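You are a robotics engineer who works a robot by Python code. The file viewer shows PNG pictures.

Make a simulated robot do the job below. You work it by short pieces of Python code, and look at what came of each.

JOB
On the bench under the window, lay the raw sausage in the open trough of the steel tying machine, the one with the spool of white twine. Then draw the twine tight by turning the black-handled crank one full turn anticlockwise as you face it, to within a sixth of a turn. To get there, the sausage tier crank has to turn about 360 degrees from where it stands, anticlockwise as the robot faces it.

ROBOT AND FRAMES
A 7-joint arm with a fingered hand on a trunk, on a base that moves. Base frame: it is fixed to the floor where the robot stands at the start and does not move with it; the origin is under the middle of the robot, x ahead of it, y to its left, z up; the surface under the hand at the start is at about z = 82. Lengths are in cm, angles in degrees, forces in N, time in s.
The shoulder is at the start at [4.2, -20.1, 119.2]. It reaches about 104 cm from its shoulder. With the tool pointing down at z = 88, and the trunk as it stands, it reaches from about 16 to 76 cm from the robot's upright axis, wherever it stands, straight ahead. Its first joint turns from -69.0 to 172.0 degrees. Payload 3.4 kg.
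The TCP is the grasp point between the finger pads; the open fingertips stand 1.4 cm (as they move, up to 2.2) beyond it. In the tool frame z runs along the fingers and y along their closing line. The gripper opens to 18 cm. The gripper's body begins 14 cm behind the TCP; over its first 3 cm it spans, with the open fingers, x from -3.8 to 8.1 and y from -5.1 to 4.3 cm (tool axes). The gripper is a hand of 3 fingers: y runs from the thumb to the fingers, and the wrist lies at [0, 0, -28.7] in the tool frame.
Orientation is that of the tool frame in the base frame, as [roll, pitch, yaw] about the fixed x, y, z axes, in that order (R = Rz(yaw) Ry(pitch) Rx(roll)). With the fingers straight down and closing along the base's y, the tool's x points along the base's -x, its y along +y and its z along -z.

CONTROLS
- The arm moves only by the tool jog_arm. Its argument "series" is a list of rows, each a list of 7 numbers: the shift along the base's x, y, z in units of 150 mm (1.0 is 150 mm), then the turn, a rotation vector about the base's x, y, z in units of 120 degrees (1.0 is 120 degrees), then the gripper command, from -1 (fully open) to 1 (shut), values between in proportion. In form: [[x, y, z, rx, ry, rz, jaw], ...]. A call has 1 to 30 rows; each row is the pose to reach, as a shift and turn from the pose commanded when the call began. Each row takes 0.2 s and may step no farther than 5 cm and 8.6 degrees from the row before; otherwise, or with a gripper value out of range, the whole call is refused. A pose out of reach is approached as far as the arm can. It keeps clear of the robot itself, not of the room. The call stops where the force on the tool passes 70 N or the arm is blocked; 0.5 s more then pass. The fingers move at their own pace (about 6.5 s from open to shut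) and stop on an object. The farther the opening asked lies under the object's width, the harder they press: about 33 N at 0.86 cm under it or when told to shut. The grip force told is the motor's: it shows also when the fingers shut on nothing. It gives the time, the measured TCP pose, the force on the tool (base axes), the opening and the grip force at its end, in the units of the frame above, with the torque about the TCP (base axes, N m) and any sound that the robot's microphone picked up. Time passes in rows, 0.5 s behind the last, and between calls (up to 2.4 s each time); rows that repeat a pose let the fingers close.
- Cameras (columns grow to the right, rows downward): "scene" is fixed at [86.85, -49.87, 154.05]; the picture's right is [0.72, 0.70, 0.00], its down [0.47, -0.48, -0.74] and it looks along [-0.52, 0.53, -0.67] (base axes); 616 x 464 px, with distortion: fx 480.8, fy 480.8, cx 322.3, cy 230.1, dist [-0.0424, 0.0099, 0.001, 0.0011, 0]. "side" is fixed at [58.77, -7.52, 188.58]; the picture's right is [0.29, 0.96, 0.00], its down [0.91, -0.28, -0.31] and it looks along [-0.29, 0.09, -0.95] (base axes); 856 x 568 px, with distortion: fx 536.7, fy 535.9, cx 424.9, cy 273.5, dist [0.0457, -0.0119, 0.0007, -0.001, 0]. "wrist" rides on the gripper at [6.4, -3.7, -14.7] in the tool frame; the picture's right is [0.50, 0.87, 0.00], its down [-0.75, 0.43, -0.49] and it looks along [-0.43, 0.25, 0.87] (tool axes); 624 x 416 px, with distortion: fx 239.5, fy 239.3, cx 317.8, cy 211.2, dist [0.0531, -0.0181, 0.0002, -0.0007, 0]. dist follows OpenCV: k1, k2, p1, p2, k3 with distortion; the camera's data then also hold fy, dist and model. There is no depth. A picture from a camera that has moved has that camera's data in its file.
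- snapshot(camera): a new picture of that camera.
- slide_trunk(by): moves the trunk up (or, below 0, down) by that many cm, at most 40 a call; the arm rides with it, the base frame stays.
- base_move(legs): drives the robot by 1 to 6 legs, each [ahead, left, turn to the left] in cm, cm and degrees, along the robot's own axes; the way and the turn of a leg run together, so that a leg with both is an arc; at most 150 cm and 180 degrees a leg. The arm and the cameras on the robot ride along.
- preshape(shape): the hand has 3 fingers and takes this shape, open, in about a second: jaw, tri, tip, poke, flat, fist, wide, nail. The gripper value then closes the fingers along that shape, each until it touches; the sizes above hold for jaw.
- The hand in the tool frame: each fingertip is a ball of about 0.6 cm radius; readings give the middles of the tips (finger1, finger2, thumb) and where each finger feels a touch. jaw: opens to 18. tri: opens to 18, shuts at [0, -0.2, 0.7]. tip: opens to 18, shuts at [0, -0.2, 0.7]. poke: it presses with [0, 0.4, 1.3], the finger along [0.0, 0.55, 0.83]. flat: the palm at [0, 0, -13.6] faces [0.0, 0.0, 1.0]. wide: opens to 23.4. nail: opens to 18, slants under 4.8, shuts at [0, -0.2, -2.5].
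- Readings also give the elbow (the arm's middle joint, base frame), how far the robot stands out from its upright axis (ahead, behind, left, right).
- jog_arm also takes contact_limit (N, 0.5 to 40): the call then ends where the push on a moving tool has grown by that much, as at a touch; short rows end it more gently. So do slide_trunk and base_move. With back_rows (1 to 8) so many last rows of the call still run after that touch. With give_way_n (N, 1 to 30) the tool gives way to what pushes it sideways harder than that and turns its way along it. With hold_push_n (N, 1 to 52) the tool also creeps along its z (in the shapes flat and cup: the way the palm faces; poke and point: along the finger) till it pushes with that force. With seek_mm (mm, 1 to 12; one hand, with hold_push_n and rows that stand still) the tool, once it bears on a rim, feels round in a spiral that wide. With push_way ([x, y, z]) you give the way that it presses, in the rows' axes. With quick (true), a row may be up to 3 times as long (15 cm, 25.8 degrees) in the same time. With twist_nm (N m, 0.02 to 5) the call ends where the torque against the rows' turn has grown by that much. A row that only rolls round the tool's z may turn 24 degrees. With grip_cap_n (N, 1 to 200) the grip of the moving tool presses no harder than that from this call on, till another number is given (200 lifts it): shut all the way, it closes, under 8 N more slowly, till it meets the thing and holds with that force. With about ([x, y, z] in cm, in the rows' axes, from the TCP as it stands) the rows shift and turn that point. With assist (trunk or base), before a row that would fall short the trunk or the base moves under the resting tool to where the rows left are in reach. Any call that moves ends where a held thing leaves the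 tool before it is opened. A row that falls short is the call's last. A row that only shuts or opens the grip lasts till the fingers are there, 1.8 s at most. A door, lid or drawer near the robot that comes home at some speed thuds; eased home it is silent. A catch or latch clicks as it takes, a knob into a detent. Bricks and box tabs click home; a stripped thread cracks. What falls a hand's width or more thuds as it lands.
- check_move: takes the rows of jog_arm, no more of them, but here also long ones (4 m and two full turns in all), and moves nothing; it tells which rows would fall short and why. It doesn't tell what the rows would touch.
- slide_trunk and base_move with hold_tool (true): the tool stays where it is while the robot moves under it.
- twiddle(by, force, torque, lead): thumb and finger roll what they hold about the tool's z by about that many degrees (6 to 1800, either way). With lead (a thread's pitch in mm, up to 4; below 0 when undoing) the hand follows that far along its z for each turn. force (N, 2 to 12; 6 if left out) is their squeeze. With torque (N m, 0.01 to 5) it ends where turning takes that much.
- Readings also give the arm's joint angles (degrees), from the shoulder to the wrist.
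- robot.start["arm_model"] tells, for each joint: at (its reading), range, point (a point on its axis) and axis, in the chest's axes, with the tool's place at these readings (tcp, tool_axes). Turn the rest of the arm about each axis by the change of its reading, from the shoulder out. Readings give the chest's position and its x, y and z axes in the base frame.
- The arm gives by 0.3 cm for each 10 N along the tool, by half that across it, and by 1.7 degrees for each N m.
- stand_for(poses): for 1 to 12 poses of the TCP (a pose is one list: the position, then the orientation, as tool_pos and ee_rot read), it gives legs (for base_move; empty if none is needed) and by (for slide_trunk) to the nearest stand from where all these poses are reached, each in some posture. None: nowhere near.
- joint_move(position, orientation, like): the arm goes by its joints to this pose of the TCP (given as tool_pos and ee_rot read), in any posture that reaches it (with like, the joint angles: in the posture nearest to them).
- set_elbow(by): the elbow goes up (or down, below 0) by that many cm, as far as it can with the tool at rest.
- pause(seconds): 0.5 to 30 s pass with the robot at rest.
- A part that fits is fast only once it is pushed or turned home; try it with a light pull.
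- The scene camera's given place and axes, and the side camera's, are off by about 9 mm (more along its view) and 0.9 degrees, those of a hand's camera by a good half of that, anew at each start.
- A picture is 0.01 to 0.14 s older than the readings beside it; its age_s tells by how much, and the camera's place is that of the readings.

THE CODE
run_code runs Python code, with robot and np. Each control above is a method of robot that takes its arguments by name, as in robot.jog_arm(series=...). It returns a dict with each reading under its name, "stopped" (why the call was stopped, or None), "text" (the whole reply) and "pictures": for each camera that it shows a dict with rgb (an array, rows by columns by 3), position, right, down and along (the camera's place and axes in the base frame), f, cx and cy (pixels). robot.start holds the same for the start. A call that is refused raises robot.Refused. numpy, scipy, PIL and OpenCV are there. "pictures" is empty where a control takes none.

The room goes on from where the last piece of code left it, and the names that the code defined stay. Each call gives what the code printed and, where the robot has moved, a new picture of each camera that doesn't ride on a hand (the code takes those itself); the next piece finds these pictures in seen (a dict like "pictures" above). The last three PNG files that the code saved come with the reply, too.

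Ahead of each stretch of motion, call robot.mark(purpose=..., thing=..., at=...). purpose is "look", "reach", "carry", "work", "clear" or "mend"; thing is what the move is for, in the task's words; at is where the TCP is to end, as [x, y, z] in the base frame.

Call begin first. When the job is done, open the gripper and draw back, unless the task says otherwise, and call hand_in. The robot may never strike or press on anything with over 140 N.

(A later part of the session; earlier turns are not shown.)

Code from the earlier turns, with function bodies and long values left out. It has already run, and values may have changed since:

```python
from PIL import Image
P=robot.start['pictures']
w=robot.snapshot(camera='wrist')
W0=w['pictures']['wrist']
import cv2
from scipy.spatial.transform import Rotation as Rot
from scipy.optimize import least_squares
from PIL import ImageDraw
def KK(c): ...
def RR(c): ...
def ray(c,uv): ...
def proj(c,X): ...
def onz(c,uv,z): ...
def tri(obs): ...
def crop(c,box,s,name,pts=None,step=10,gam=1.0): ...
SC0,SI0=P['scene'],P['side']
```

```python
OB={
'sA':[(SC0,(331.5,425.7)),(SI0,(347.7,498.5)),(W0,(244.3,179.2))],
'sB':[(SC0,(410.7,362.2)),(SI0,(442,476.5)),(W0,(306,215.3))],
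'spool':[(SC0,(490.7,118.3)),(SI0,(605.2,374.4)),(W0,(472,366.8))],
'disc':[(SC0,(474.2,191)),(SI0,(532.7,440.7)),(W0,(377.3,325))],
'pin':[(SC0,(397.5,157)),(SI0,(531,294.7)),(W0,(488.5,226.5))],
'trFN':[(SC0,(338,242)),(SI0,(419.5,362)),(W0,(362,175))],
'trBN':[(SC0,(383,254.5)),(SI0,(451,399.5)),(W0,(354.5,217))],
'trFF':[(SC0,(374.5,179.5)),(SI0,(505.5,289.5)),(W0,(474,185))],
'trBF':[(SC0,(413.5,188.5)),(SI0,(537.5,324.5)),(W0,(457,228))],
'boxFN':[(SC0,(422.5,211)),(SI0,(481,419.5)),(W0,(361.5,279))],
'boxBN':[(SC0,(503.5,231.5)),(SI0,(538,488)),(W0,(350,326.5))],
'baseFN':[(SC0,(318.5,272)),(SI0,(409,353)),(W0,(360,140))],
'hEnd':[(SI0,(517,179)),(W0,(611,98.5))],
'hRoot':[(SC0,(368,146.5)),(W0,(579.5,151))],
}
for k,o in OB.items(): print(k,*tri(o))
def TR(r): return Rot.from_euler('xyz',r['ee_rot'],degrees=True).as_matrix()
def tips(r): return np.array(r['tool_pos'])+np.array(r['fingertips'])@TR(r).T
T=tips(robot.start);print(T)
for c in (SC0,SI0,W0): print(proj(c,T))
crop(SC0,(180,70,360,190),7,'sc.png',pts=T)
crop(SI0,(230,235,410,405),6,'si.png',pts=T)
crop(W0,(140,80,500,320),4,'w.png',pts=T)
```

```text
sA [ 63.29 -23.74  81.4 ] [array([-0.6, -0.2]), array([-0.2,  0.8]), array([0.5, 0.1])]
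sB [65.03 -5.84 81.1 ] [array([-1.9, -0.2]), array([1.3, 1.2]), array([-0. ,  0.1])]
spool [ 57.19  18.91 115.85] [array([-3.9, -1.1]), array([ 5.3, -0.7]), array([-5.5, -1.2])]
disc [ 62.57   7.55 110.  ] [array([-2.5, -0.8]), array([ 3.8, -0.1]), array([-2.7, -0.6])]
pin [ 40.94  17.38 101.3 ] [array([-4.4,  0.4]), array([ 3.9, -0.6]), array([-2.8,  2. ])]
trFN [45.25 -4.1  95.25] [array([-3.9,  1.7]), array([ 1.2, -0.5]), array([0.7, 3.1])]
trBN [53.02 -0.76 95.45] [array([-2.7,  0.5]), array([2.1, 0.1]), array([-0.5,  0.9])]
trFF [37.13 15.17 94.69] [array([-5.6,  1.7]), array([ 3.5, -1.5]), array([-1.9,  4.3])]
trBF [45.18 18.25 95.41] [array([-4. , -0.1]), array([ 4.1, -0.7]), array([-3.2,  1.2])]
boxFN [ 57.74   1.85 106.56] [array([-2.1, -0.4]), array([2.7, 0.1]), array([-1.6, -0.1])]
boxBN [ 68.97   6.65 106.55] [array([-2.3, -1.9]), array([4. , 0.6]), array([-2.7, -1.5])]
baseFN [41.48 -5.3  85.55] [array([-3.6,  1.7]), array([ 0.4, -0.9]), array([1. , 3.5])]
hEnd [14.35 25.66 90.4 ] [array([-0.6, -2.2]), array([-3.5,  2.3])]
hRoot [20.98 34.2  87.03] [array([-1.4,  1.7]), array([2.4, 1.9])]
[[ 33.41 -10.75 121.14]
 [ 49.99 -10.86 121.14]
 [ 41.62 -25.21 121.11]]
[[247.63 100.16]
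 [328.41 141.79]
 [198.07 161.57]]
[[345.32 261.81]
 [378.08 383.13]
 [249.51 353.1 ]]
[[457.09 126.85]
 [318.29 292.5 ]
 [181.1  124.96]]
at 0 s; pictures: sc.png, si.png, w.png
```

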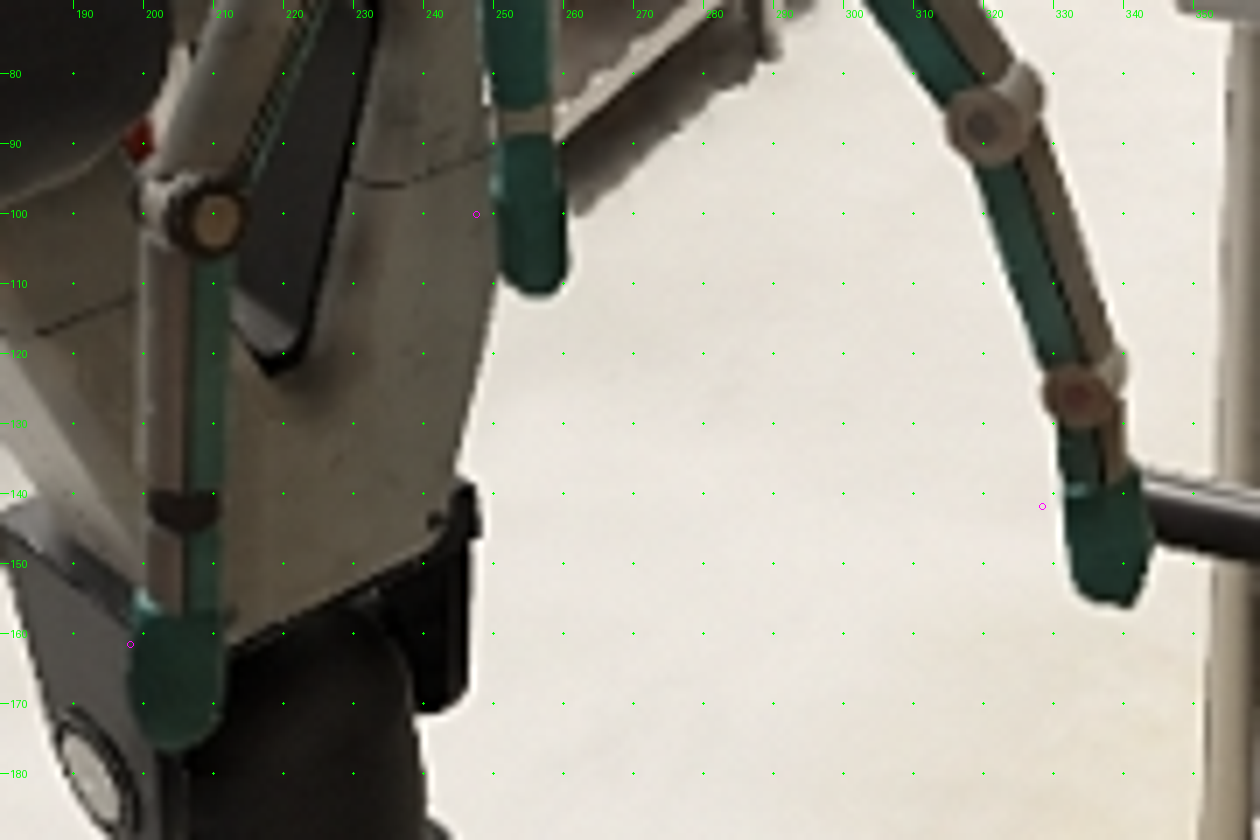

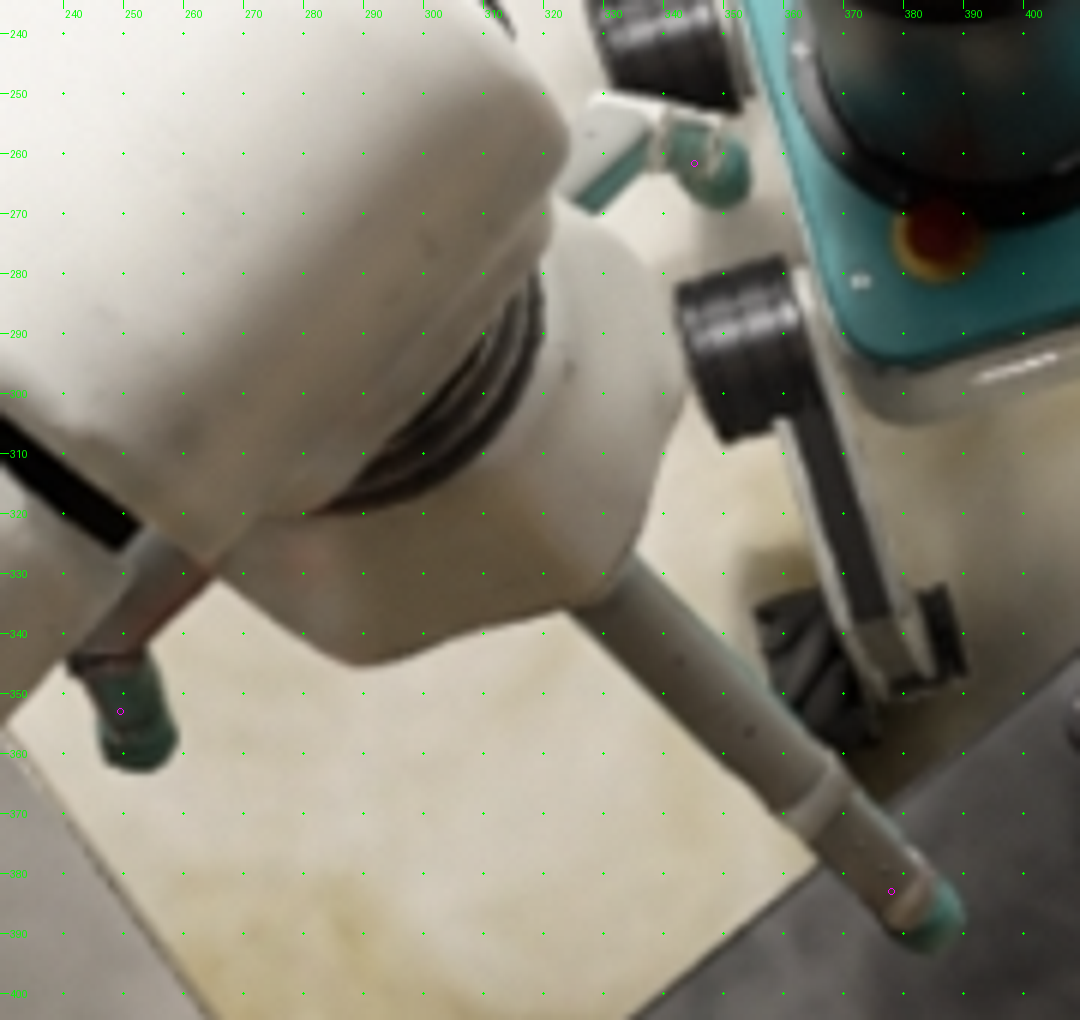

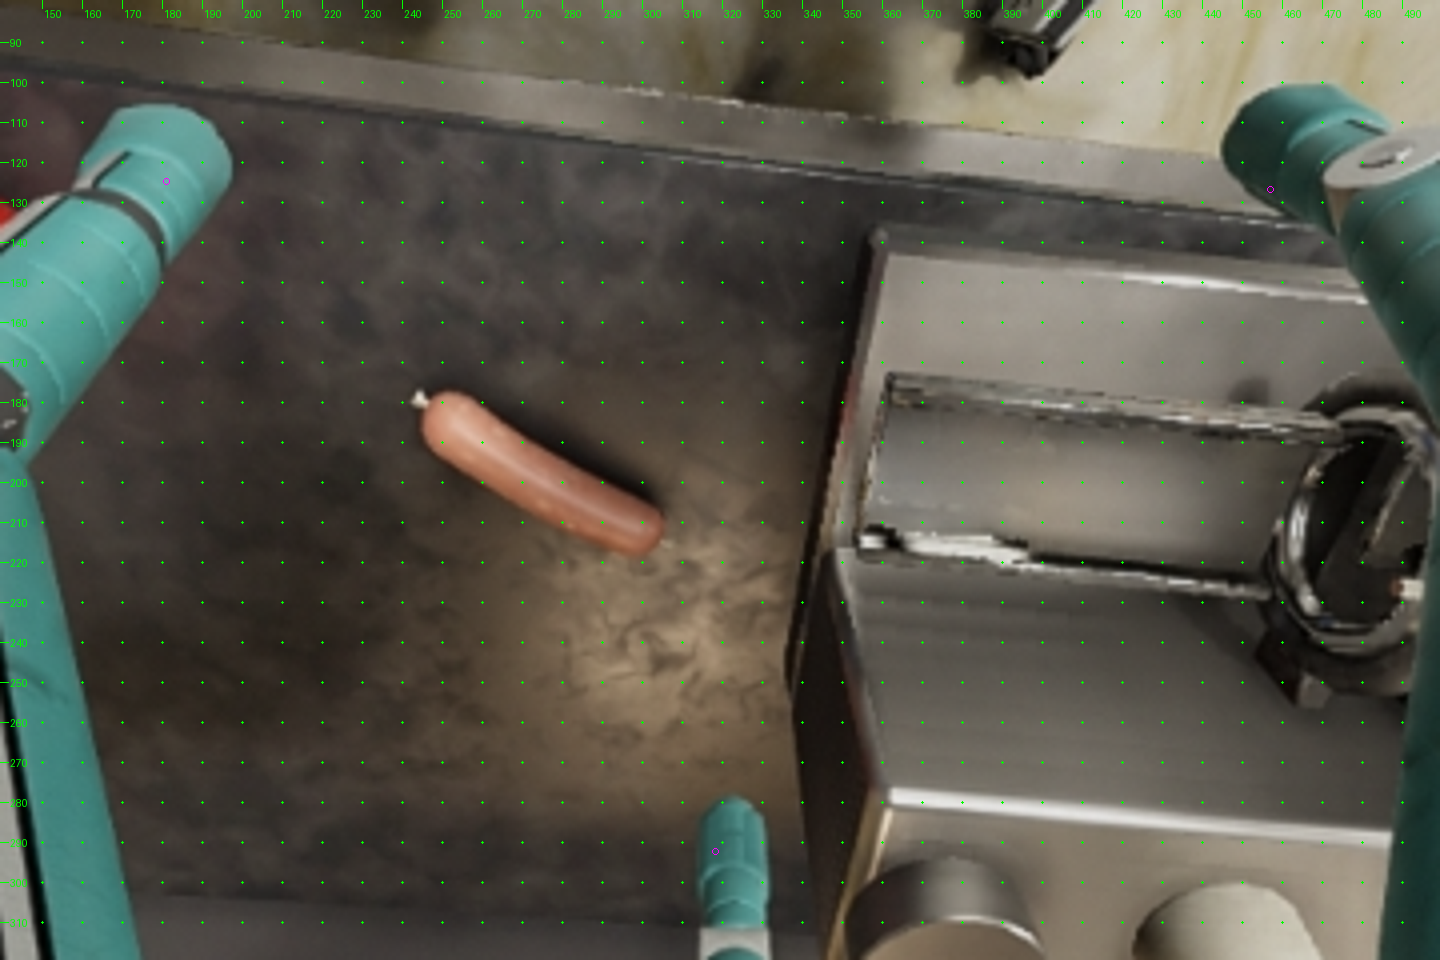

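```python
SC0['n']='scene';SI0['n']='side';W0['n']='wrist'
CN=['scene','side','wrist']
COR={n:np.zeros(6) for n in CN}
def fix(c,cor=None):
    p=(cor or COR)[c['n']]; R=RR(c)
    R2=Rot.from_rotvec(np.radians(p[3:])).as_matrix()@R
    d=dict(c); d['position']=np.array(c['position'])+R.T@p[:3]; d['right'],d['down'],d['along']=R2; return d
KN=[(SC0,(255.8,107),T[0],1.2),(SC0,(338,150),T[1],1.2),(SC0,(204.5,170),T[2],1.2),
    (SI0,(349.7,264.5),T[0],1.2),(SI0,(384.5,387.5),T[1],1.2),(SI0,(252.7,357.5),T[2],1.2),
    (W0,(460,117),T[0],3),(W0,(322.7,287),T[1],2.5),(W0,(183,119),T[2],3)]
def BA(OB,KN,extra=None):
    keys=list(OB)
    X0=np.array([tri([(fix(c),uv) for c,uv in OB[k]])[0] for k in keys])
    def res(x):
        cor={n:x[6*i:6*i+6] for i,n in enumerate(CN)}
        X=x[18:].reshape(-1,3); r=[]; cache={}
        def F(c):
            if id(c) not in cache: cache[id(c)]=fix(c,cor)
            return cache[id(c)]
        for n in CN:
            s=.55 if n=='wrist' else 1
            r+=list(cor[n]/(s*np.array([.55,.55,.9,.55,.55,.55])))
        for k,Xk in zip(keys,X):
            for c,uv in OB[k]: r+=list((proj(F(c),Xk)[0]-uv)/0.9)
        for c,uv,Xk,s in KN: r+=list((proj(F(c),Xk)[0]-uv)/s)
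        if extra: r+=extra(dict(zip(keys,X)))
        return np.array(r)
    s=least_squares(res,np.r_[np.concatenate([COR[n] for n in CN]),X0.ravel()],loss='soft_l1',f_scale=2)
    for i,n in enumerate(CN): COR[n]=s.x[6*i:6*i+6]; print(n,COR[n])
    XX=dict(zip(keys,s.x[18:].reshape(-1,3)))
    for k in keys: print(k,XX[k],[np.round(proj(fix(c),XX[k])[0]-uv,1) for c,uv in OB[k]])
    print([np.round(proj(fix(c),X)[0]-uv,1) for c,uv,X,s in KN])
    return XX
def extra(X):
    return [(X['sA'][2]-X['sB'][2])/.2,(X['trFN'][2]-X['trBN'][2])/.2,(X['trFN'][2]-X['trFF'][2])/.3,(X['trBN'][2]-X['trBF'][2])/.3,(X['boxFN'][2]-X['boxBN'][2])/.2]
XX=BA(OB,KN,extra)
```

```text
scene [ 0.14 -1.03  0.96 -0.19  1.1   0.62]
side [-0.37 -0.42  0.65  0.03  0.23 -0.15]
wrist [-0.2   0.46  0.08 -0.08  0.09 -0.89]
sA [ 62.27 -23.89  83.85] [array([ 0.3, -0.3]), array([0. , 0.1]), array([-0.6, -0.3])]
sB [63.86 -6.67 83.91] [array([-0.2,  0.1]), array([0.4, 0.2]), array([ 0. , -0.5])]
spool [ 56.4   16.9  117.53] [array([ 0. , -0.2]), array([ 0.1, -0.1]), array([-0.2, -0.1])]
disc [ 61.55   6.09 111.82] [array([0.2, 0.1]), array([ 0. , -0.4]), array([-0.3,  0.1])]
pin [ 40.87  15.25 103.87] [array([-0.2,  0.1]), array([-0. ,  0.7]), array([ 0.5, -0.1])]
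trFN [44.9  -5.09 97.84] [array([-0.6,  0.5]), array([-0.5, -0.1]), array([0.8, 1.3])]
trBN [52.34 -1.88 97.95] [array([ 0., -0.]), array([0. , 0.1]), array([ 0. , -0.1])]
trFF [37.24 13.08 97.71] [array([-1.3,  0.8]), array([-0. , -0.3]), array([0.4, 1.7])]
trBF [44.86 16.15 98.17] [array([ 0. , -0.2]), array([ 0.6, -0.1]), array([-0.7, -0.7])]
boxFN [ 56.89   0.64 108.51] [array([ 0.4, -0.1]), array([-0.2, -0.1]), array([-0. , -0.2])]
boxBN [ 67.7    5.21 108.49] [array([ 0. , -0.6]), array([ 0.4, -0. ]), array([-0.9, -0.6])]
baseFN [41.26 -6.2  88.43] [array([-0.1,  0.6]), array([-0.7, -0.6]), array([0.5, 1. ])]
hEnd [15.91 23.81 93.45] [array([0.2, 0.7]), array([ 0.2, -0.3])]
hRoot [23.63 27.44 93.36] [array([ 0.3, -0.3]), array([-0.2, -0.3])]
[array([ 0.6, -0.4]), array([-0.5,  0.2]), array([ 0.8, -0.5]), array([-0.1,  0.3]), array([-1.4, -0. ]), array([ 0.7, -0.2]), array([ 0.4, -0.4]), array([-0.6,  0.9]), array([-0.2,  0.2])]
at 0 s; pictures: none, as the robot has not moved
```

```python
def sausage_mask(c,box):
    a=c['rgb'].astype(float); m=((a[...,0]-a[...,1])>22)&(a[...,0]>80)&((a[...,0]-a[...,1])>1.2*(a[...,1]-a[...,2]))
    mm=np.zeros_like(m); mm[box[1]:box[3],box[0]:box[2]]=m[box[1]:box[3],box[0]:box[2]]; return mm
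m=sausage_mask(SI0,(340,460,450,520)); ys,xs=np.nonzero(m)
c=fix(SI0); Q=np.array([onz(c,(x,y),83.9) for x,y in zip(xs,ys)])
ctr=Q.mean(0); u,s,vt=np.linalg.svd(Q-ctr,full_matrices=False); ax=vt[0]*np.sign(vt[0][1]); pr=np.array([ax[1],-ax[0],0])
print(ctr,np.degrees(np.arctan2(ax[1],ax[0])))
a_=(Q-ctr)@ax;b_=(Q-ctr)@pr;print(a_.min(),a_.max())
for t in range(-7,8): 
    k=abs(a_-t)<.5; print(t,round(b_[k].min(),2),round(b_[k].max(),2),round(b_[k].mean(),2))
print('hub',tri([(fix(SC0),(370,116)),(fix(SI0),(560,189))]), tri([(fix(SC0),(371,116)),(fix(W0),(622,172))]))
def Rdown(yaw_y):
    y=np.array([np.cos(np.radians(yaw_y)),np.sin(np.radians(yaw_y)),0]); z=np.array([0,0,-1.]); return np.array([np.cross(y,z),y,z]).T
def G(w): return float(np.clip(1-2*w/18,-1,1))
CMD=[np.array(robot.start['tool_pos']),TR(robot.start)]
def rows(poses):
    return [list(map(float,np.r_[(np.array(p)-CMD[0])/15,np.degrees(Rot.from_matrix(R@CMD[1].T).as_rotvec())/120,g])) for p,R,g in poses]
def slerp(Ra,Rb,t): return Rot.from_rotvec(t*Rot.from_matrix(Rb@Ra.T).as_rotvec()).as_matrix()@Ra
def ease(t): return t*t*(3-2*t)
def bez(pts,t):
    pts=[np.array(p,float) for p in pts]
    while len(pts)>1: pts=[(1-t)*a+t*b for a,b in zip(pts,pts[1:])]
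    return pts[0]
def path(ctrl,R1,g,n):
    return [(bez([CMD[0]]+ctrl,ease(i/n)),slerp(CMD[1],R1,ease(i/n)),g) for i in range(1,n+1)]
def go(poses,**kw):
    global last
    r=robot.jog_arm(series=rows(poses),**kw); last=r
    if r['stopped'] is None: CMD[0],CMD[1]=np.array(poses[-1][0],float),poses[-1][1]
    else: CMD[0],CMD[1]=np.array(r['tool_pos']),TR(r)
    print(r['text']); return r
Rg=Rdown(174.7)
pp=path([[60,-15.4,112],[62.5,-15.3,95]],Rg,G(11),17)
print(robot.check_move(series=rows(pp+[([62.5,-15.3,85],Rg,0),([62,-15.3,104],Rg,0),([44,5,106],Rdown(202.7),0),([44,5,100],Rdown(202.7),0)]))['text'])
```

```text
[ 63.6  -15.49  83.9 ] 84.53023596619515
-8.120992124210508 8.518620751732513
-7 -2.1 1.59 -0.3
-6 -2.19 1.81 -0.18
-5 -2.09 1.89 -0.08
-4 -1.94 1.99 0.04
-3 -1.88 2.05 0.11
-2 -1.71 2.07 0.17
-1 -1.73 2.09 0.22
0 -1.74 2.12 0.18
1 -1.74 2.14 0.24
2 -1.79 2.11 0.16
3 -1.82 2.06 0.14
4 -1.88 1.96 0.05
5 -1.95 1.86 -0.03
6 -2.05 1.72 -0.14
7 -2.02 1.55 -0.3
hub (array([ 23.23,  27.91, 100.94]), [array([0.3, 0. ]), array([-0.3, -0.2])]) (array([ 25.09,  25.94, 102.47]), [array([ 0.1, -0.2]), array([-0.4, -0.2])])
would fall short: row 18, 19, 20, 21 (row 18: joint 1, 2 at its end (1 is at the shoulder); short by 6.0 cm and 0.0 degrees; another posture of the arm reaches the last pose; with assist the robot looks for a place from which the rows are in reach)
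fingertips at the last pose, as now bent (base frame): [[42.6, -4.4, 99.3], [36.2, 10.9, 99.4], [52.7, 8.8, 99.3]]
at 0 s; pictures: scene, side
```

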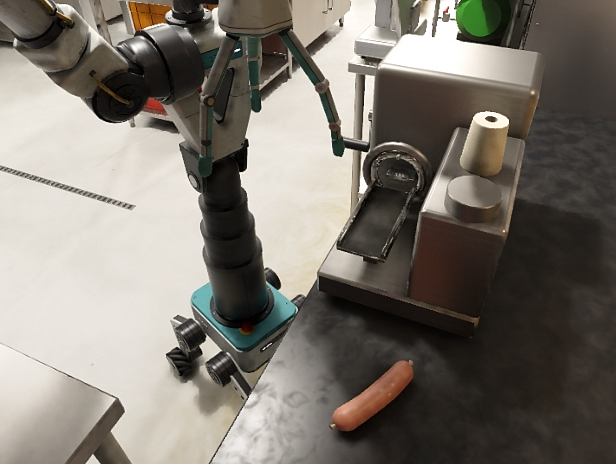

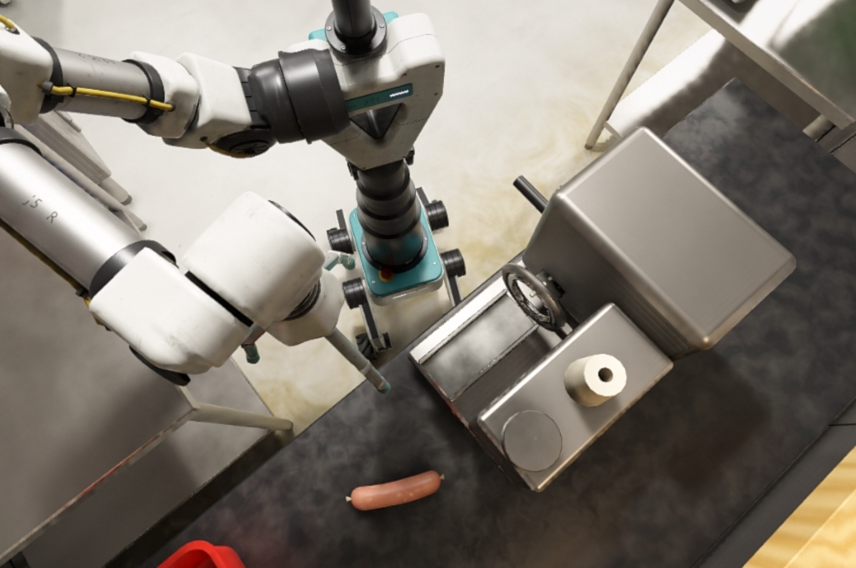

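```python
AM=robot.start['arm_model']
Q0=np.array(AM['at']);RNG=np.array(AM['range']);PT=np.array(AM['point']);AX=np.array(AM['axis']);AX=AX/np.linalg.norm(AX,axis=1)[:,None]
def chest(r): return np.array(r['chest position']),np.array(r['chest axes']).T
def FK(q,ch):
    R=np.eye(3);t=np.zeros(3);pts=[]
    for i in range(7):
        pts.append(R@PT[i]+t)
        Ri=Rot.from_rotvec(AX[i]*np.radians(q[i]-Q0[i])).as_matrix()
        t=R@(PT[i]-Ri@PT[i])+t;R=R@Ri
    p=R@np.array(AM['tcp'])+t;Rt=R@np.array(AM['tool_axes']).T
    return ch[0]+ch[1]@p,ch[1]@Rt,np.array(pts)@ch[1].T+ch[0]
ch0=chest(robot.start);print(FK(Q0,ch0))
def IK(p,R,q0,ch,w=0.003):
    def res(q):
        a,b,_=FK(q,ch); return np.r_[a-p,np.degrees(Rot.from_matrix(b@R.T).as_rotvec())*.5,w*(q-q0)]
    s=least_squares(res,np.clip(q0,RNG[:,0]+.5,RNG[:,1]-.5),bounds=(RNG[:,0],RNG[:,1]),max_nfev=60); return s.x,np.linalg.norm(s.fun[:6])
rs=np.random.RandomState(0)
def sols(p,R,ch,n=25):
    out=[]
    for i in range(n):
        q,e=IK(np.array(p,float),R,rs.uniform(RNG[:,0],RNG[:,1])*.7,ch)
        if e<.2: out.append((min((q-RNG[:,0]).min(),(RNG[:,1]-q).min()),q))
    out.sort(key=lambda a:-a[0]); return out
for p,R in [([62.8,-15.4,94],Rg),([62.8,-15.4,85],Rg),([44,5,106],Rdown(202.7)),([44,5,100],Rdown(202.7))]:
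    print(p)
    for m_,q in sols(p,R,ch0)[:10]: print('  ',round(m_),q.round(0),FK(q,ch0)[2][3])
```

```text
(array([ 41.36, -15.19, 122.07]), array([[-1.,  0.,  0.],
       [ 0.,  1., -0.],
       [-0., -0., -1.]]), array([[  4.21, -12.63, 119.24],
       [  4.21, -20.12, 119.24],
       [  6.57, -26.4 , 128.65],
       [ 14.88, -39.51, 150.89],
       [ 25.38, -34.4 , 152.64],
       [ 41.28, -15.13, 150.8 ],
       [ 41.3 , -15.14, 145.29]]))
[62.8, -15.4, 94]
   10 [  83.   34.  -66.   75. -104.  105.   43.] [ 37.47 -39.11 114.31]
   9 [  82.   33.  -63.   75. -105.  106.   42.] [ 37.49 -38.9  113.65]
   3 [  76.   31.  -53.   75. -113.  112.   40.] [ 37.55 -37.59 110.6 ]
   1 [  74.   31.  -56.   97.   74. -114. -117.] [ 36.98 -37.84 109.06]
   0 [  73.   31.  -55.   97.   73. -115. -118.] [ 36.98 -37.52 108.55]
   0 [  73.   31.  -55.   97.   73. -115. -118.] [ 36.98 -37.53 108.55]
   0 [-66. 147.  61.  75. -69.  77.  41.] [ 36.51 -38.73 129.32]
   0 [-66. 147.  61.  75. -69.  77.  41.] [ 36.52 -38.73 129.3 ]
   0 [  73.   31.  -55.   97.   73. -115. -118.] [ 36.98 -37.52 108.55]
   0 [  73.   31.  -55.   97.   73. -115. -118.] [ 36.98 -37.52 108.55]
[62.8, -15.4, 85]
   30 [ 90.  36. -91.  74. -92.  85.  44.] [ 37.18 -40.07 116.67]
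   28 [ 88.  36. -87.  74. -95.  87.  44.] [ 37.08 -40.07 115.64]
   12 [  71.   34.  -65.   97.   72. -103. -118.] [ 35.49 -39.19 107.02]
   0 [ 119.   23. -147.   77.  -50.   56.   34.] [ 38.03 -33.71 132.01]
   0 [  59.   24.  -34.   77. -134.  115.   32.] [ 35.09 -34.1  100.75]
   0 [  59.   24.  -34.   77. -134.  115.   32.] [ 35.09 -34.1  100.75]
   0 [  59.   26.  -47.   96.   58. -115. -125.] [ 34.53 -34.69 100.28]
   0 [  59.   26.  -47.   96.   58. -115. -125.] [ 34.53 -34.69 100.28]
   0 [  59.   26.  -47.   96.   58. -115. -125.] [ 34.53 -34.69 100.28]
[44, 5, 106]
   26 [ 137.   16. -121.   99.  -49.   72.   42.] [ 32.86 -27.79 143.98]
   25 [117.  20. -96.  97. -68.  90.  53.] [ 38.62 -30.3  133.51]
   4 [  95.   18.  -65.  118.  103. -111. -100.] [ 41.71 -29.16 121.11]
   0 [ 93.  15. -65.  96. -89. 115.  58.] [ 42.15 -27.3  119.66]
   0 [ 93.  15. -65.  96. -89. 115.  58.] [ 42.15 -27.3  119.66]
   0 [ 93.  15. -65.  96. -89. 115.  58.] [ 42.15 -27.3  119.66]
[44, 5, 100]
   38 [ 121.   19. -109.  100.  -66.   77.   51.] [ 38.   -29.61 135.35]
   34 [ 117.   20. -103.  100.  -70.   81.   53.] [ 38.93 -30.12 132.88]
   14 [ 140.   10. -133.  102.  -44.   59.   38.] [ 32.4  -24.66 145.24]
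   14 [ 97.  19. -80.  99. -85. 101.  58.] [ 41.47 -29.94 121.88]
   14 [  97.   21.  -77.  121.   99. -101. -101.] [ 41.19 -31.03 121.5 ]
   6 [  89.   19.  -69.  121.   96. -109. -100.] [ 41.52 -29.81 116.88]
   4 [ 88.  17. -68.  99. -93. 111.  58.] [ 41.82 -28.38 116.29]
   0 [  83.   17.  -64.  121.   93. -115. -100.] [ 41.48 -28.51 113.57]
   0 [  83.   17.  -64.  121.   93. -115. -100.] [ 41.48 -28.5  113.57]
at 0 s; pictures: none, as the robot has not moved
```

```python
Rg=Rdown(174.5)
for z in (100,106):
    q1,e=IK(np.array([62.9,-15.4,z]),Rg,np.array([105,33,-90,75,-82,88,45.]),ch0);print(q1,e)
    for t in np.linspace(0,1,11):
        q=Q0+(q1-Q0)*t;p,R,pts=FK(q,ch0);print(round(t,1),p,R[:,2],'elbow',pts[3],'wrist',pts[5])
print(Rot.from_matrix(Rg).as_euler('xyz',degrees=True))
```

```text
[104.89  35.19 -93.73  72.67 -82.38  94.96  43.02] 0.00018485354897365206
0.0 [ 41.36 -15.19 122.07] [ 0. -0. -1.] elbow [ 14.88 -39.51 150.89] wrist [ 41.28 -15.13 150.8 ]
0.1 [ 43.29 -26.42 125.19] [ 0.13  0.09 -0.99] elbow [  8.48 -46.06 147.53] wrist [ 39.47 -28.95 153.55]
0.2 [ 43.21 -36.21 124.67] [ 0.22  0.19 -0.96] elbow [  3.9  -51.48 141.78] wrist [ 36.77 -41.57 152.15]
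0.3 [ 43.11 -42.88 120.68] [ 0.27  0.3  -0.92] elbow [  1.95 -55.5  134.56] wrist [ 35.29 -51.37 146.99]
0.4 [ 44.32 -45.4  114.59] [ 0.27  0.41 -0.87] elbow [  2.97 -57.91 127.07] wrist [ 36.48 -57.09 139.63]
0.5 [ 47.12 -43.7  108.24] [ 0.23  0.5  -0.83] elbow [  6.81 -58.63 120.56] wrist [ 40.63 -58.13 132.21]
0.6 [ 50.84 -38.58 103.09] [ 0.14  0.56 -0.82] elbow [ 12.81 -57.63 116.08] wrist [ 46.83 -54.56 126.62]
0.7 [ 54.52 -31.54  99.79] [ 0.04  0.54 -0.84] elbow [ 19.96 -55.03 114.32] wrist [ 53.47 -47.14 123.89]
0.8 [ 57.57 -24.36  98.25] [-0.05  0.44 -0.89] elbow [ 27.09 -51.   115.51] wrist [ 58.9  -37.13 123.95]
0.9 [ 60.16 -18.64  98.24] [-0.07  0.26 -0.96] elbow [ 33.06 -45.79 119.37] wrist [ 62.07 -26.05 125.93]
1.0 [ 62.9 -15.4 100. ] [ 0.  0. -1.] elbow [ 36.97 -39.68 125.24] wrist [ 62.9  -15.4  128.73]
[109.3   33.77 -92.28  69.45 -80.31 100.14  41.79] 0.0004189240299786861
0.0 [ 41.36 -15.19 122.07] [ 0. -0. -1.] elbow [ 14.88 -39.51 150.89] wrist [ 41.28 -15.13 150.8 ]
0.1 [ 43.12 -26.46 125.69] [ 0.14  0.09 -0.99] elbow [  8.26 -46.12 147.5 ] wrist [ 39.19 -29.11 154.03]
0.2 [ 42.85 -36.28 125.6 ] [ 0.23  0.2  -0.95] elbow [  3.58 -51.58 141.63] wrist [ 36.21 -41.93 152.97]
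0.3 [ 42.65 -42.96 121.97] [ 0.28  0.31 -0.91] elbow [  1.68 -55.6  134.28] wrist [ 34.57 -51.94 148.03]
0.4 [ 43.93 -45.49 116.26] [ 0.28  0.43 -0.86] elbow [  2.93 -57.98 126.75] wrist [ 35.82 -57.84 140.9 ]
0.5 [ 46.91 -43.79 110.4 ] [ 0.23  0.53 -0.82] elbow [  7.09 -58.61 120.36] wrist [ 40.23 -59.   133.84]
0.6 [ 50.86 -38.68 105.88] [ 0.14  0.58 -0.8 ] elbow [ 13.41 -57.5  116.23] wrist [ 46.8  -55.46 128.84]
0.7 [ 54.73 -31.66 103.3 ] [ 0.03  0.57 -0.82] elbow [ 20.76 -54.75 115.02] wrist [ 53.76 -47.97 126.93]
0.8 [ 57.89 -24.5  102.55] [-0.05  0.46 -0.89] elbow [ 27.87 -50.55 116.9 ] wrist [ 59.34 -37.8  127.98]
0.9 [ 60.43 -18.76 103.37] [-0.07  0.27 -0.96] elbow [ 33.53 -45.15 121.47] wrist [ 62.42 -26.45 130.98]
1.0 [ 62.9 -15.4 106. ] [ 0.  0. -1.] elbow [ 36.85 -38.84 127.94] wrist [ 62.9  -15.4  134.73]
[-180.     0.   -95.5]
at 0 s; pictures: none, as the robot has not moved
```

```python
print('bin',tri([(fix(SI0),(200,545)),(fix(W0),(100,139))]))
robot.mark(purpose='reach',thing='raw sausage',at=[62.9,-15.4,85.2])
q1,e=IK(np.array([62.9,-15.4,102]),Rg,np.array([108,33,-97,72,-78,92,43.]),ch0);print(q1)
try:
    r=robot.joint_move(position=[62.9,-15.4,102],orientation=[180,0,-95.5],like=list(map(float,q1)));last=r
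    print(r['text']);CMD=[np.array([62.9,-15.4,102]),Rg]
except robot.Refused as ex: print('refused',ex)
def snap(n):
    c=robot.snapshot(camera=n)['pictures'][n];c['n']=n;return c
W1=snap('wrist');Image.fromarray(W1['rgb']).resize((1248,832),Image.LANCZOS).save('w.png')
```

```text
bin (array([ 61.22, -45.44,  95.31]), [array([-0.7,  0. ]), array([0.7, 0.4])])
[109.04  34.66 -97.97  71.88 -78.59  94.34  42.3 ]
clock: 6.0
tool_pos: [62.94, -15.35, 102.0]
ee_rot: [-179.9, 0.1, -95.5]
wrist_force: [0.1, 0.3, 0.1]
ft_torque: [0.01, 0.01, 0.02]
grip_width: 17.99
gripper_force: 0.1
shape: jaw
fingertips: [[8.29, 4.83, 0.71], [-8.29, 4.78, 0.71], [0.03, -9.6, 0.74]]
joint angles: [108.1, 34.7, -95.7, 72.7, -80.0, 95.5, 43.5]
elbow: [36.53, -39.7, 126.64]
trunk travel left (down, up): [-29.9, 24.3]
robot x, y, heading: [0.18, 0.31, -0.0]
stands out: [73.3, 28.7, 26.2, 47.4]
chest position: [2.6, -0.45, 119.35]
chest axes: [[0.9971, 0.0003, -0.076], [0.0, 1.0, 0.0039], [0.076, -0.0039, 0.9971]]
at 6 s; pictures: scene, side, w.png
```

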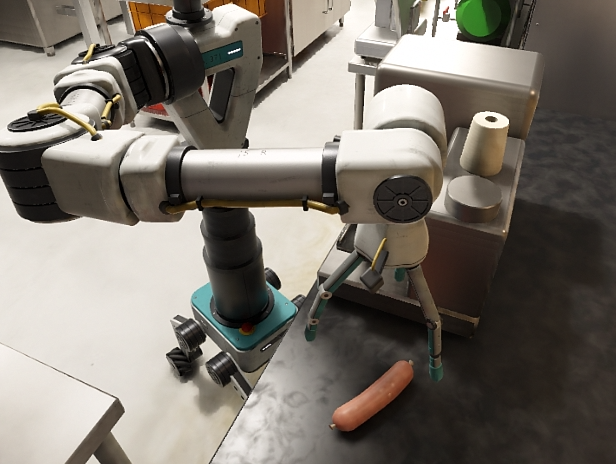

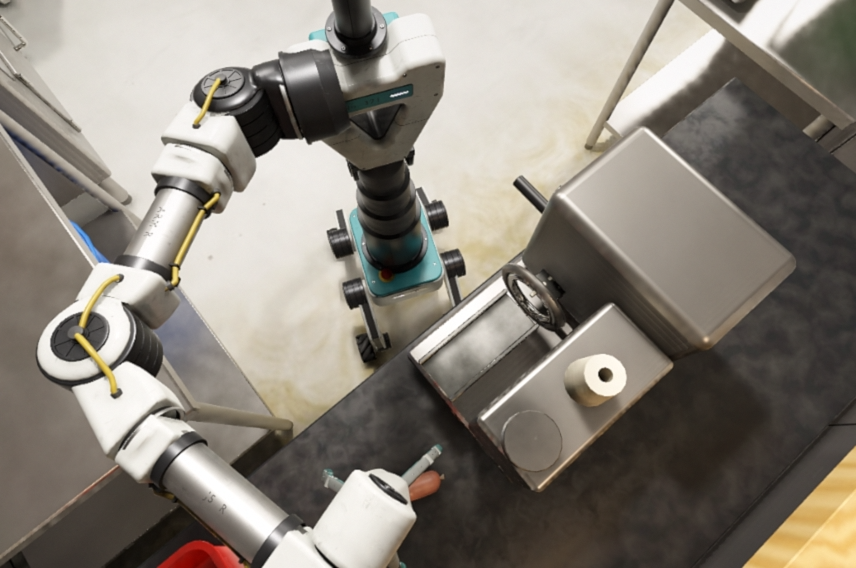

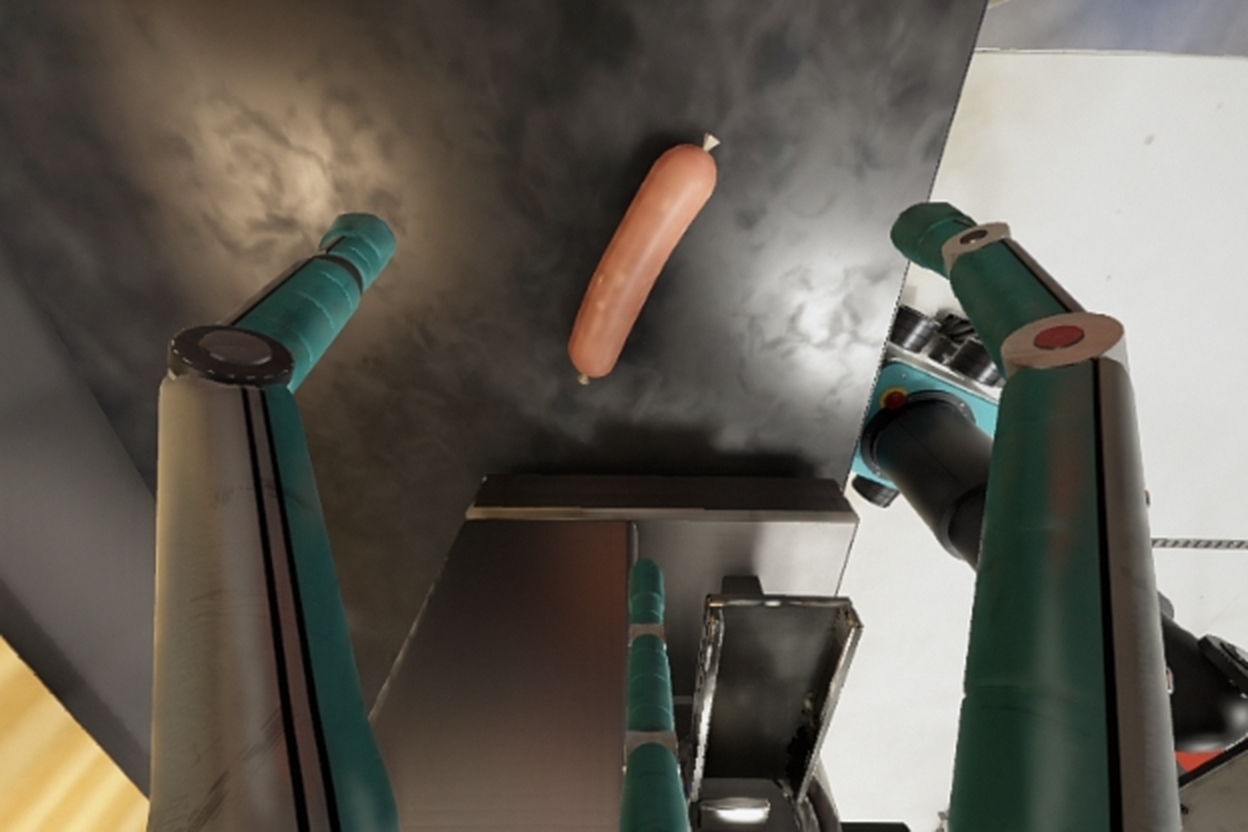

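```python
r1=last;T1=tips(r1)
SC1=seen['scene'];SC1['n']='scene';SI1=seen['side'];SI1['n']='side'
pts=np.array(list(XX.values()))
crop(fix(W1),(335,230,465,416),7,'w.png',pts=pts,gam=.7)
crop(fix(W1),(270,55,380,200),7,'w2.png',pts=pts)
crop(fix(SC1),(290,250,460,400),6,'sc.png',pts=T1)
```

```text
at 6 s; pictures: w.png, w2.png, sc.png
```

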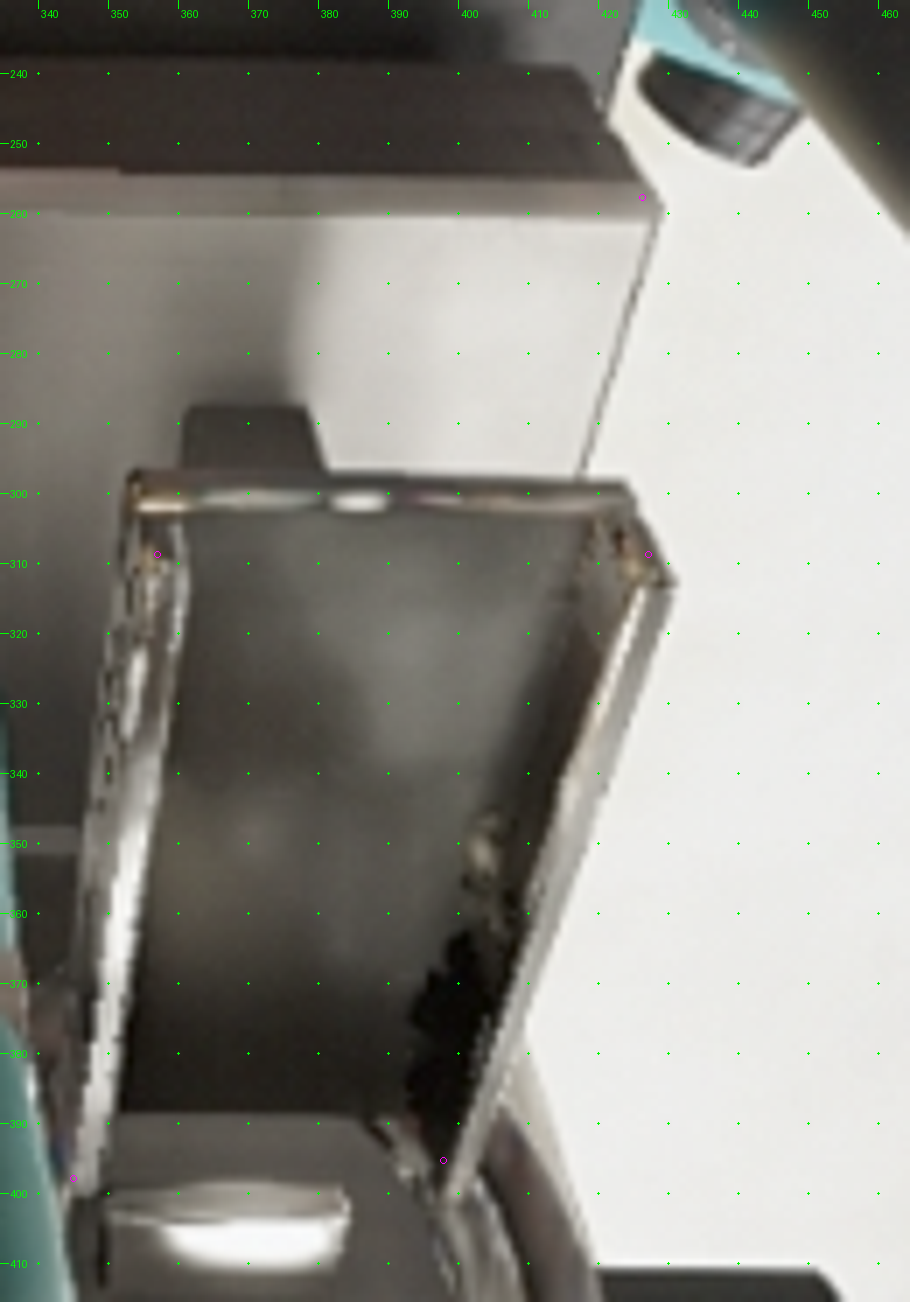

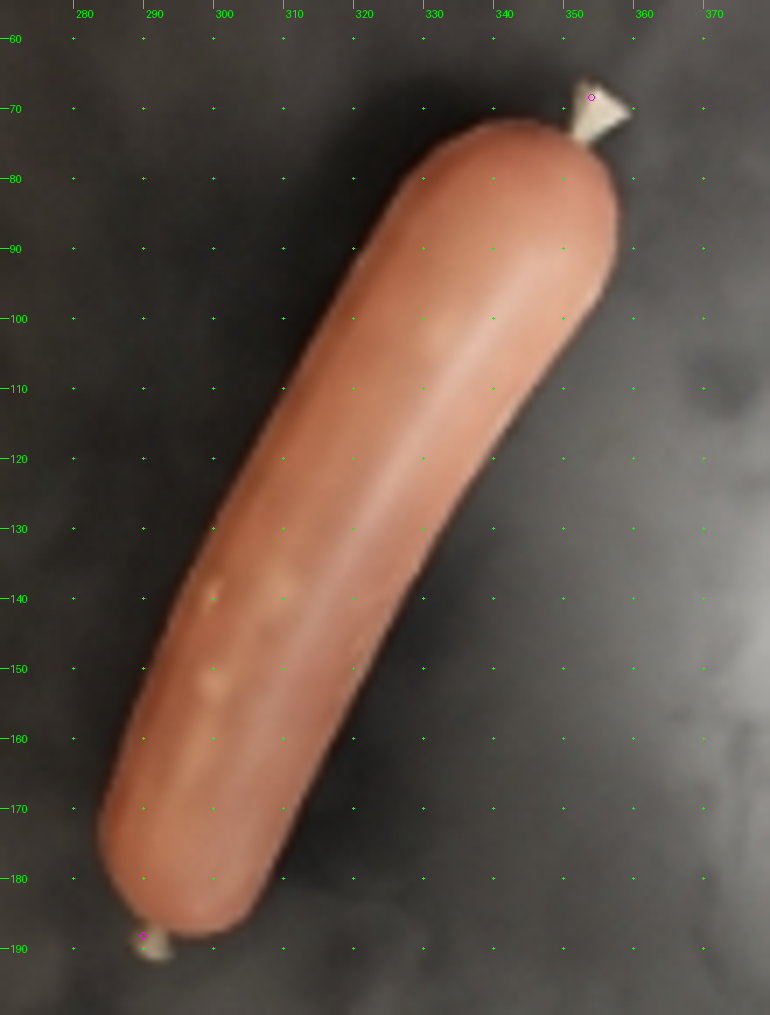

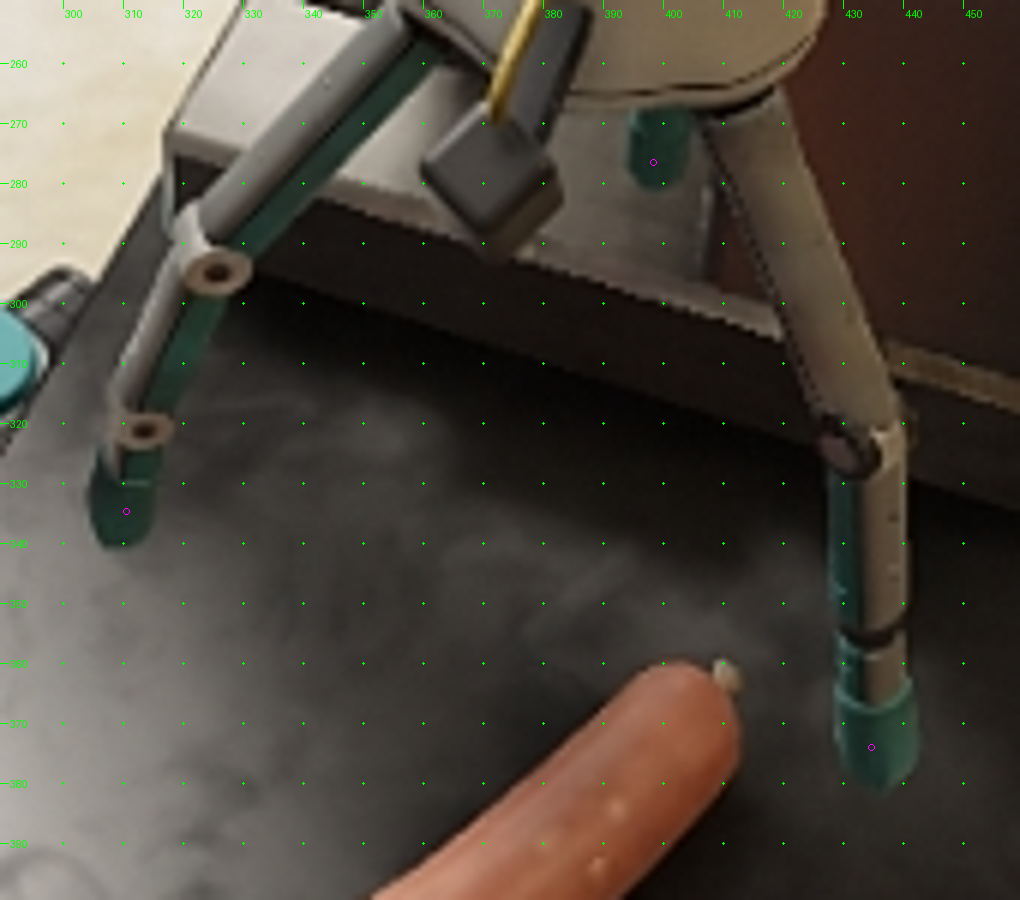

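```python
OB['sA'].append((W1,(354.7,70.3)));OB['sB'].append((W1,(291.3,189.3)))
OB['trFN'].append((W1,(428,312.5)));OB['trBN'].append((W1,(357.5,311)));OB['trFF'].append((W1,(399.5,400)));OB['trBF'].append((W1,(346.5,400)))
OB['flFN']=[(W1,(424.5,302)),(SC0,(337,246.7))]
OB['flBN']=[(W1,(353,301.5)),(SC0,(384,260.3))]
KN+=[(SC1,(309.3,335),T1[0],1.2),(SC1,(398.8,276.3),T1[1],1.2),(SC1,(435.7,375),T1[2],1.2)]
XX=BA(OB,KN,extra)
m=sausage_mask(W1,(278,72,362,188)); ys,xs=np.nonzero(m)
for c_,bx in ((W1,(278,72,362,188)),(SI0,(340,460,450,520))):
    m=sausage_mask(c_,bx); ys,xs=np.nonzero(m)
    c=fix(c_); zc=(XX['sA'][2]+XX['sB'][2])/2
    Q=np.array([onz(c,(x,y),zc) for x,y in zip(xs,ys)])
    a_=(Q-ctr)@ax;b_=(Q-ctr)@pr
    print(a_.min(),a_.max(),[(t,round(b_[abs(a_-t)<.5].min(),2),round(b_[abs(a_-t)<.5].max(),2)) for t in (-3,0,3)])
```

```text
scene [ 0.38 -0.79  1.2  -0.44  1.33  0.63]
side [-0.29 -0.26  0.89 -0.12  0.34 -0.04]
wrist [-0.17  0.46  0.15 -0.19  0.02 -0.85]
sA [ 62.1  -23.81  83.94] [array([ 0.2, -0.3]), array([ 0.1, -0. ]), array([-0.6, -0.3]), array([-0. , -0.1])]
sB [63.62 -6.67 84.  ] [array([-0.4,  0.1]), array([0.2, 0.1]), array([ 0. , -0.5]), array([-0.4,  0.1])]
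spool [ 56.26  16.84 117.49] [array([-0.1, -0. ]), array([ 0.1, -0.1]), array([-0.2,  0. ])]
disc [ 61.4    6.07 111.79] [array([0.1, 0.1]), array([ 0.1, -0.3]), array([-0.3,  0.1])]
pin [ 40.74  15.12 103.98] [array([-0.2,  0.3]), array([-0.1,  0.6]), array([ 0.6, -0. ])]
trFN [44.83 -5.08 98.11] [array([-0.3, -0.2]), array([-0.3, -0.2]), array([0.9, 2. ]), array([ 0.3, -0.8])]
trBN [52.22 -1.91 98.11] [array([ 0.1, -0.3]), array([0. , 0.1]), array([-0.1,  0.3]), array([ 0.3, -0.1])]
trFF [37.2  12.84 98.16] [array([-1.2,  0.1]), array([-0.2, -0.2]), array([0.7, 2.6]), array([-0. , -0.7])]
trBF [44.68 15.98 98.33] [array([-0.2, -0.3]), array([ 0.4, -0.3]), array([-0.6, -0.7]), array([-0.4,  0. ])]
boxFN [ 56.75   0.63 108.49] [array([ 0.4, -0. ]), array([-0.1, -0.1]), array([-0.1, -0.2])]
boxBN [ 67.52   5.21 108.46] [array([-0. , -0.6]), array([0.4, 0. ]), array([-1. , -0.5])]
baseFN [41.14 -6.24 88.6 ] [array([-0.1,  0.6]), array([-0.7, -0.7]), array([0.5, 1.1])]
hEnd [15.87 23.59 93.64] [array([0.2, 0.8]), array([ 0.3, -0.3])]
hRoot [23.62 27.03 93.74] [array([ 0.2, -0.2]), array([-0.1, -0.1])]
flFN [44.41 -4.84 96.47] [array([-0.1,  0.2]), array([-0.2,  0.2])]
flBN [52.65 -1.95 96.98] [array([0.3, 0. ]), array([0.4, 0.1])]
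[array([ 0.8, -0.2]), array([-0.4,  0.1]), array([ 0.4, -0.6]), array([0.1, 0.3]), array([-1.3,  0.4]), array([ 0.4, -0.2]), array([ 0.2, -0.1]), array([-1.3,  1.7]), array([-1.6,  0.2]), array([1.2, 0.4]), array([0.2, 0.9]), array([-0.4,  0.1])]
-7.986316196345723 8.433446626630419 [(-3, np.float64(-2.0), np.float64(1.73)), (0, np.float64(-1.9), np.float64(1.85)), (3, np.float64(-2.06), np.float64(1.79))]
-8.072809386927126 8.509797388443397 [(-3, np.float64(-2.06), np.float64(1.86)), (0, np.float64(-1.93), np.float64(1.92)), (3, np.float64(-2.01), np.float64(1.86))]
at 6 s; pictures: none, as the robot has not moved
```

```python
pg=np.array([62.68,-15.18,85.15])
robot.mark(purpose='reach',thing='raw sausage',at=list(pg))
pp=path([pg],Rg,G(10.5),13)
ck=robot.check_move(series=rows(pp));print(ck['text'])
if 'would fall short: row' not in ck['text']:
    r=go(pp)
    if r['stopped'] is None and abs(r['wrist_force'][2])<3:
        r=go([(pg,Rg,1.0)]*2,grip_cap_n=10)
W2=snap('wrist');Image.fromarray(W2['rgb']).resize((1248,832),Image.LANCZOS).save('w.png')
```

```text
every row is in reach
fingertips at the last pose, as now bent (base frame): [[57.1, -23.0, 84.4], [58.7, -6.5, 84.4], [72.2, -16.1, 84.4]]
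clock: 9.0
tool_pos: [62.73, -15.2, 85.19]
ee_rot: [-179.9, 0.1, -95.5]
wrist_force: [-0.3, -0.1, 0.7]
ft_torque: [-0.03, -0.01, 0.01]
grip_width: 10.55
gripper_force: 0.1
shape: jaw
fingertips: [[5.11, 2.89, 0.78], [-5.0, 2.95, 0.7], [-0.07, -5.87, 0.68]]
joint angles: [95.8, 35.4, -100.7, 75.4, -86.5, 80.8, 45.2]
elbow: [37.39, -39.7, 119.46]
joints allow a turn about the tool's z of: [130.0, -210.0]
trunk travel left (down, up): [-29.9, 24.3]
robot x, y, heading: [0.18, 0.31, -0.0]
stands out: [72.0, 28.7, 26.2, 48.1]
chest position: [2.61, -0.45, 119.35]
chest axes: [[0.9971, 0.0003, -0.0761], [0.0, 1.0, 0.0039], [0.0761, -0.0039, 0.9971]]
clock: 14.0
tool_pos: [62.72, -15.2, 85.17]
ee_rot: [-179.9, 0.1, -95.5]
wrist_force: [-1.0, 0.4, 0.2]
mean force: [-0.47, 0.14, 0.51]
ft_torque: [0.0, -0.01, 0.0]
grip_width: 3.48
gripper_force: 10.0
shape: jaw
fingertips: [[0.44, 0.5, 0.64], [-0.35, 0.41, 0.73], [0.0, -3.79, 0.73]]
touch: [-, -, [-0.09, -3.49, 0.75]]
joint angles: [95.7, 35.4, -100.7, 75.5, -86.5, 80.7, 45.2]
elbow: [37.39, -39.7, 119.46]
joints allow a turn about the tool's z of: [130.0, -210.0]
trunk travel left (down, up): [-29.9, 24.3]
robot x, y, heading: [0.18, 0.31, -0.0]
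stands out: [72.0, 28.7, 26.2, 48.1]
chest position: [2.59, -0.44, 119.35]
chest axes: [[0.9971, 0.0003, -0.0759], [0.0, 1.0, 0.0039], [0.0759, -0.0039, 0.9971]]
at 14 s; pictures: scene, side, w.png
```

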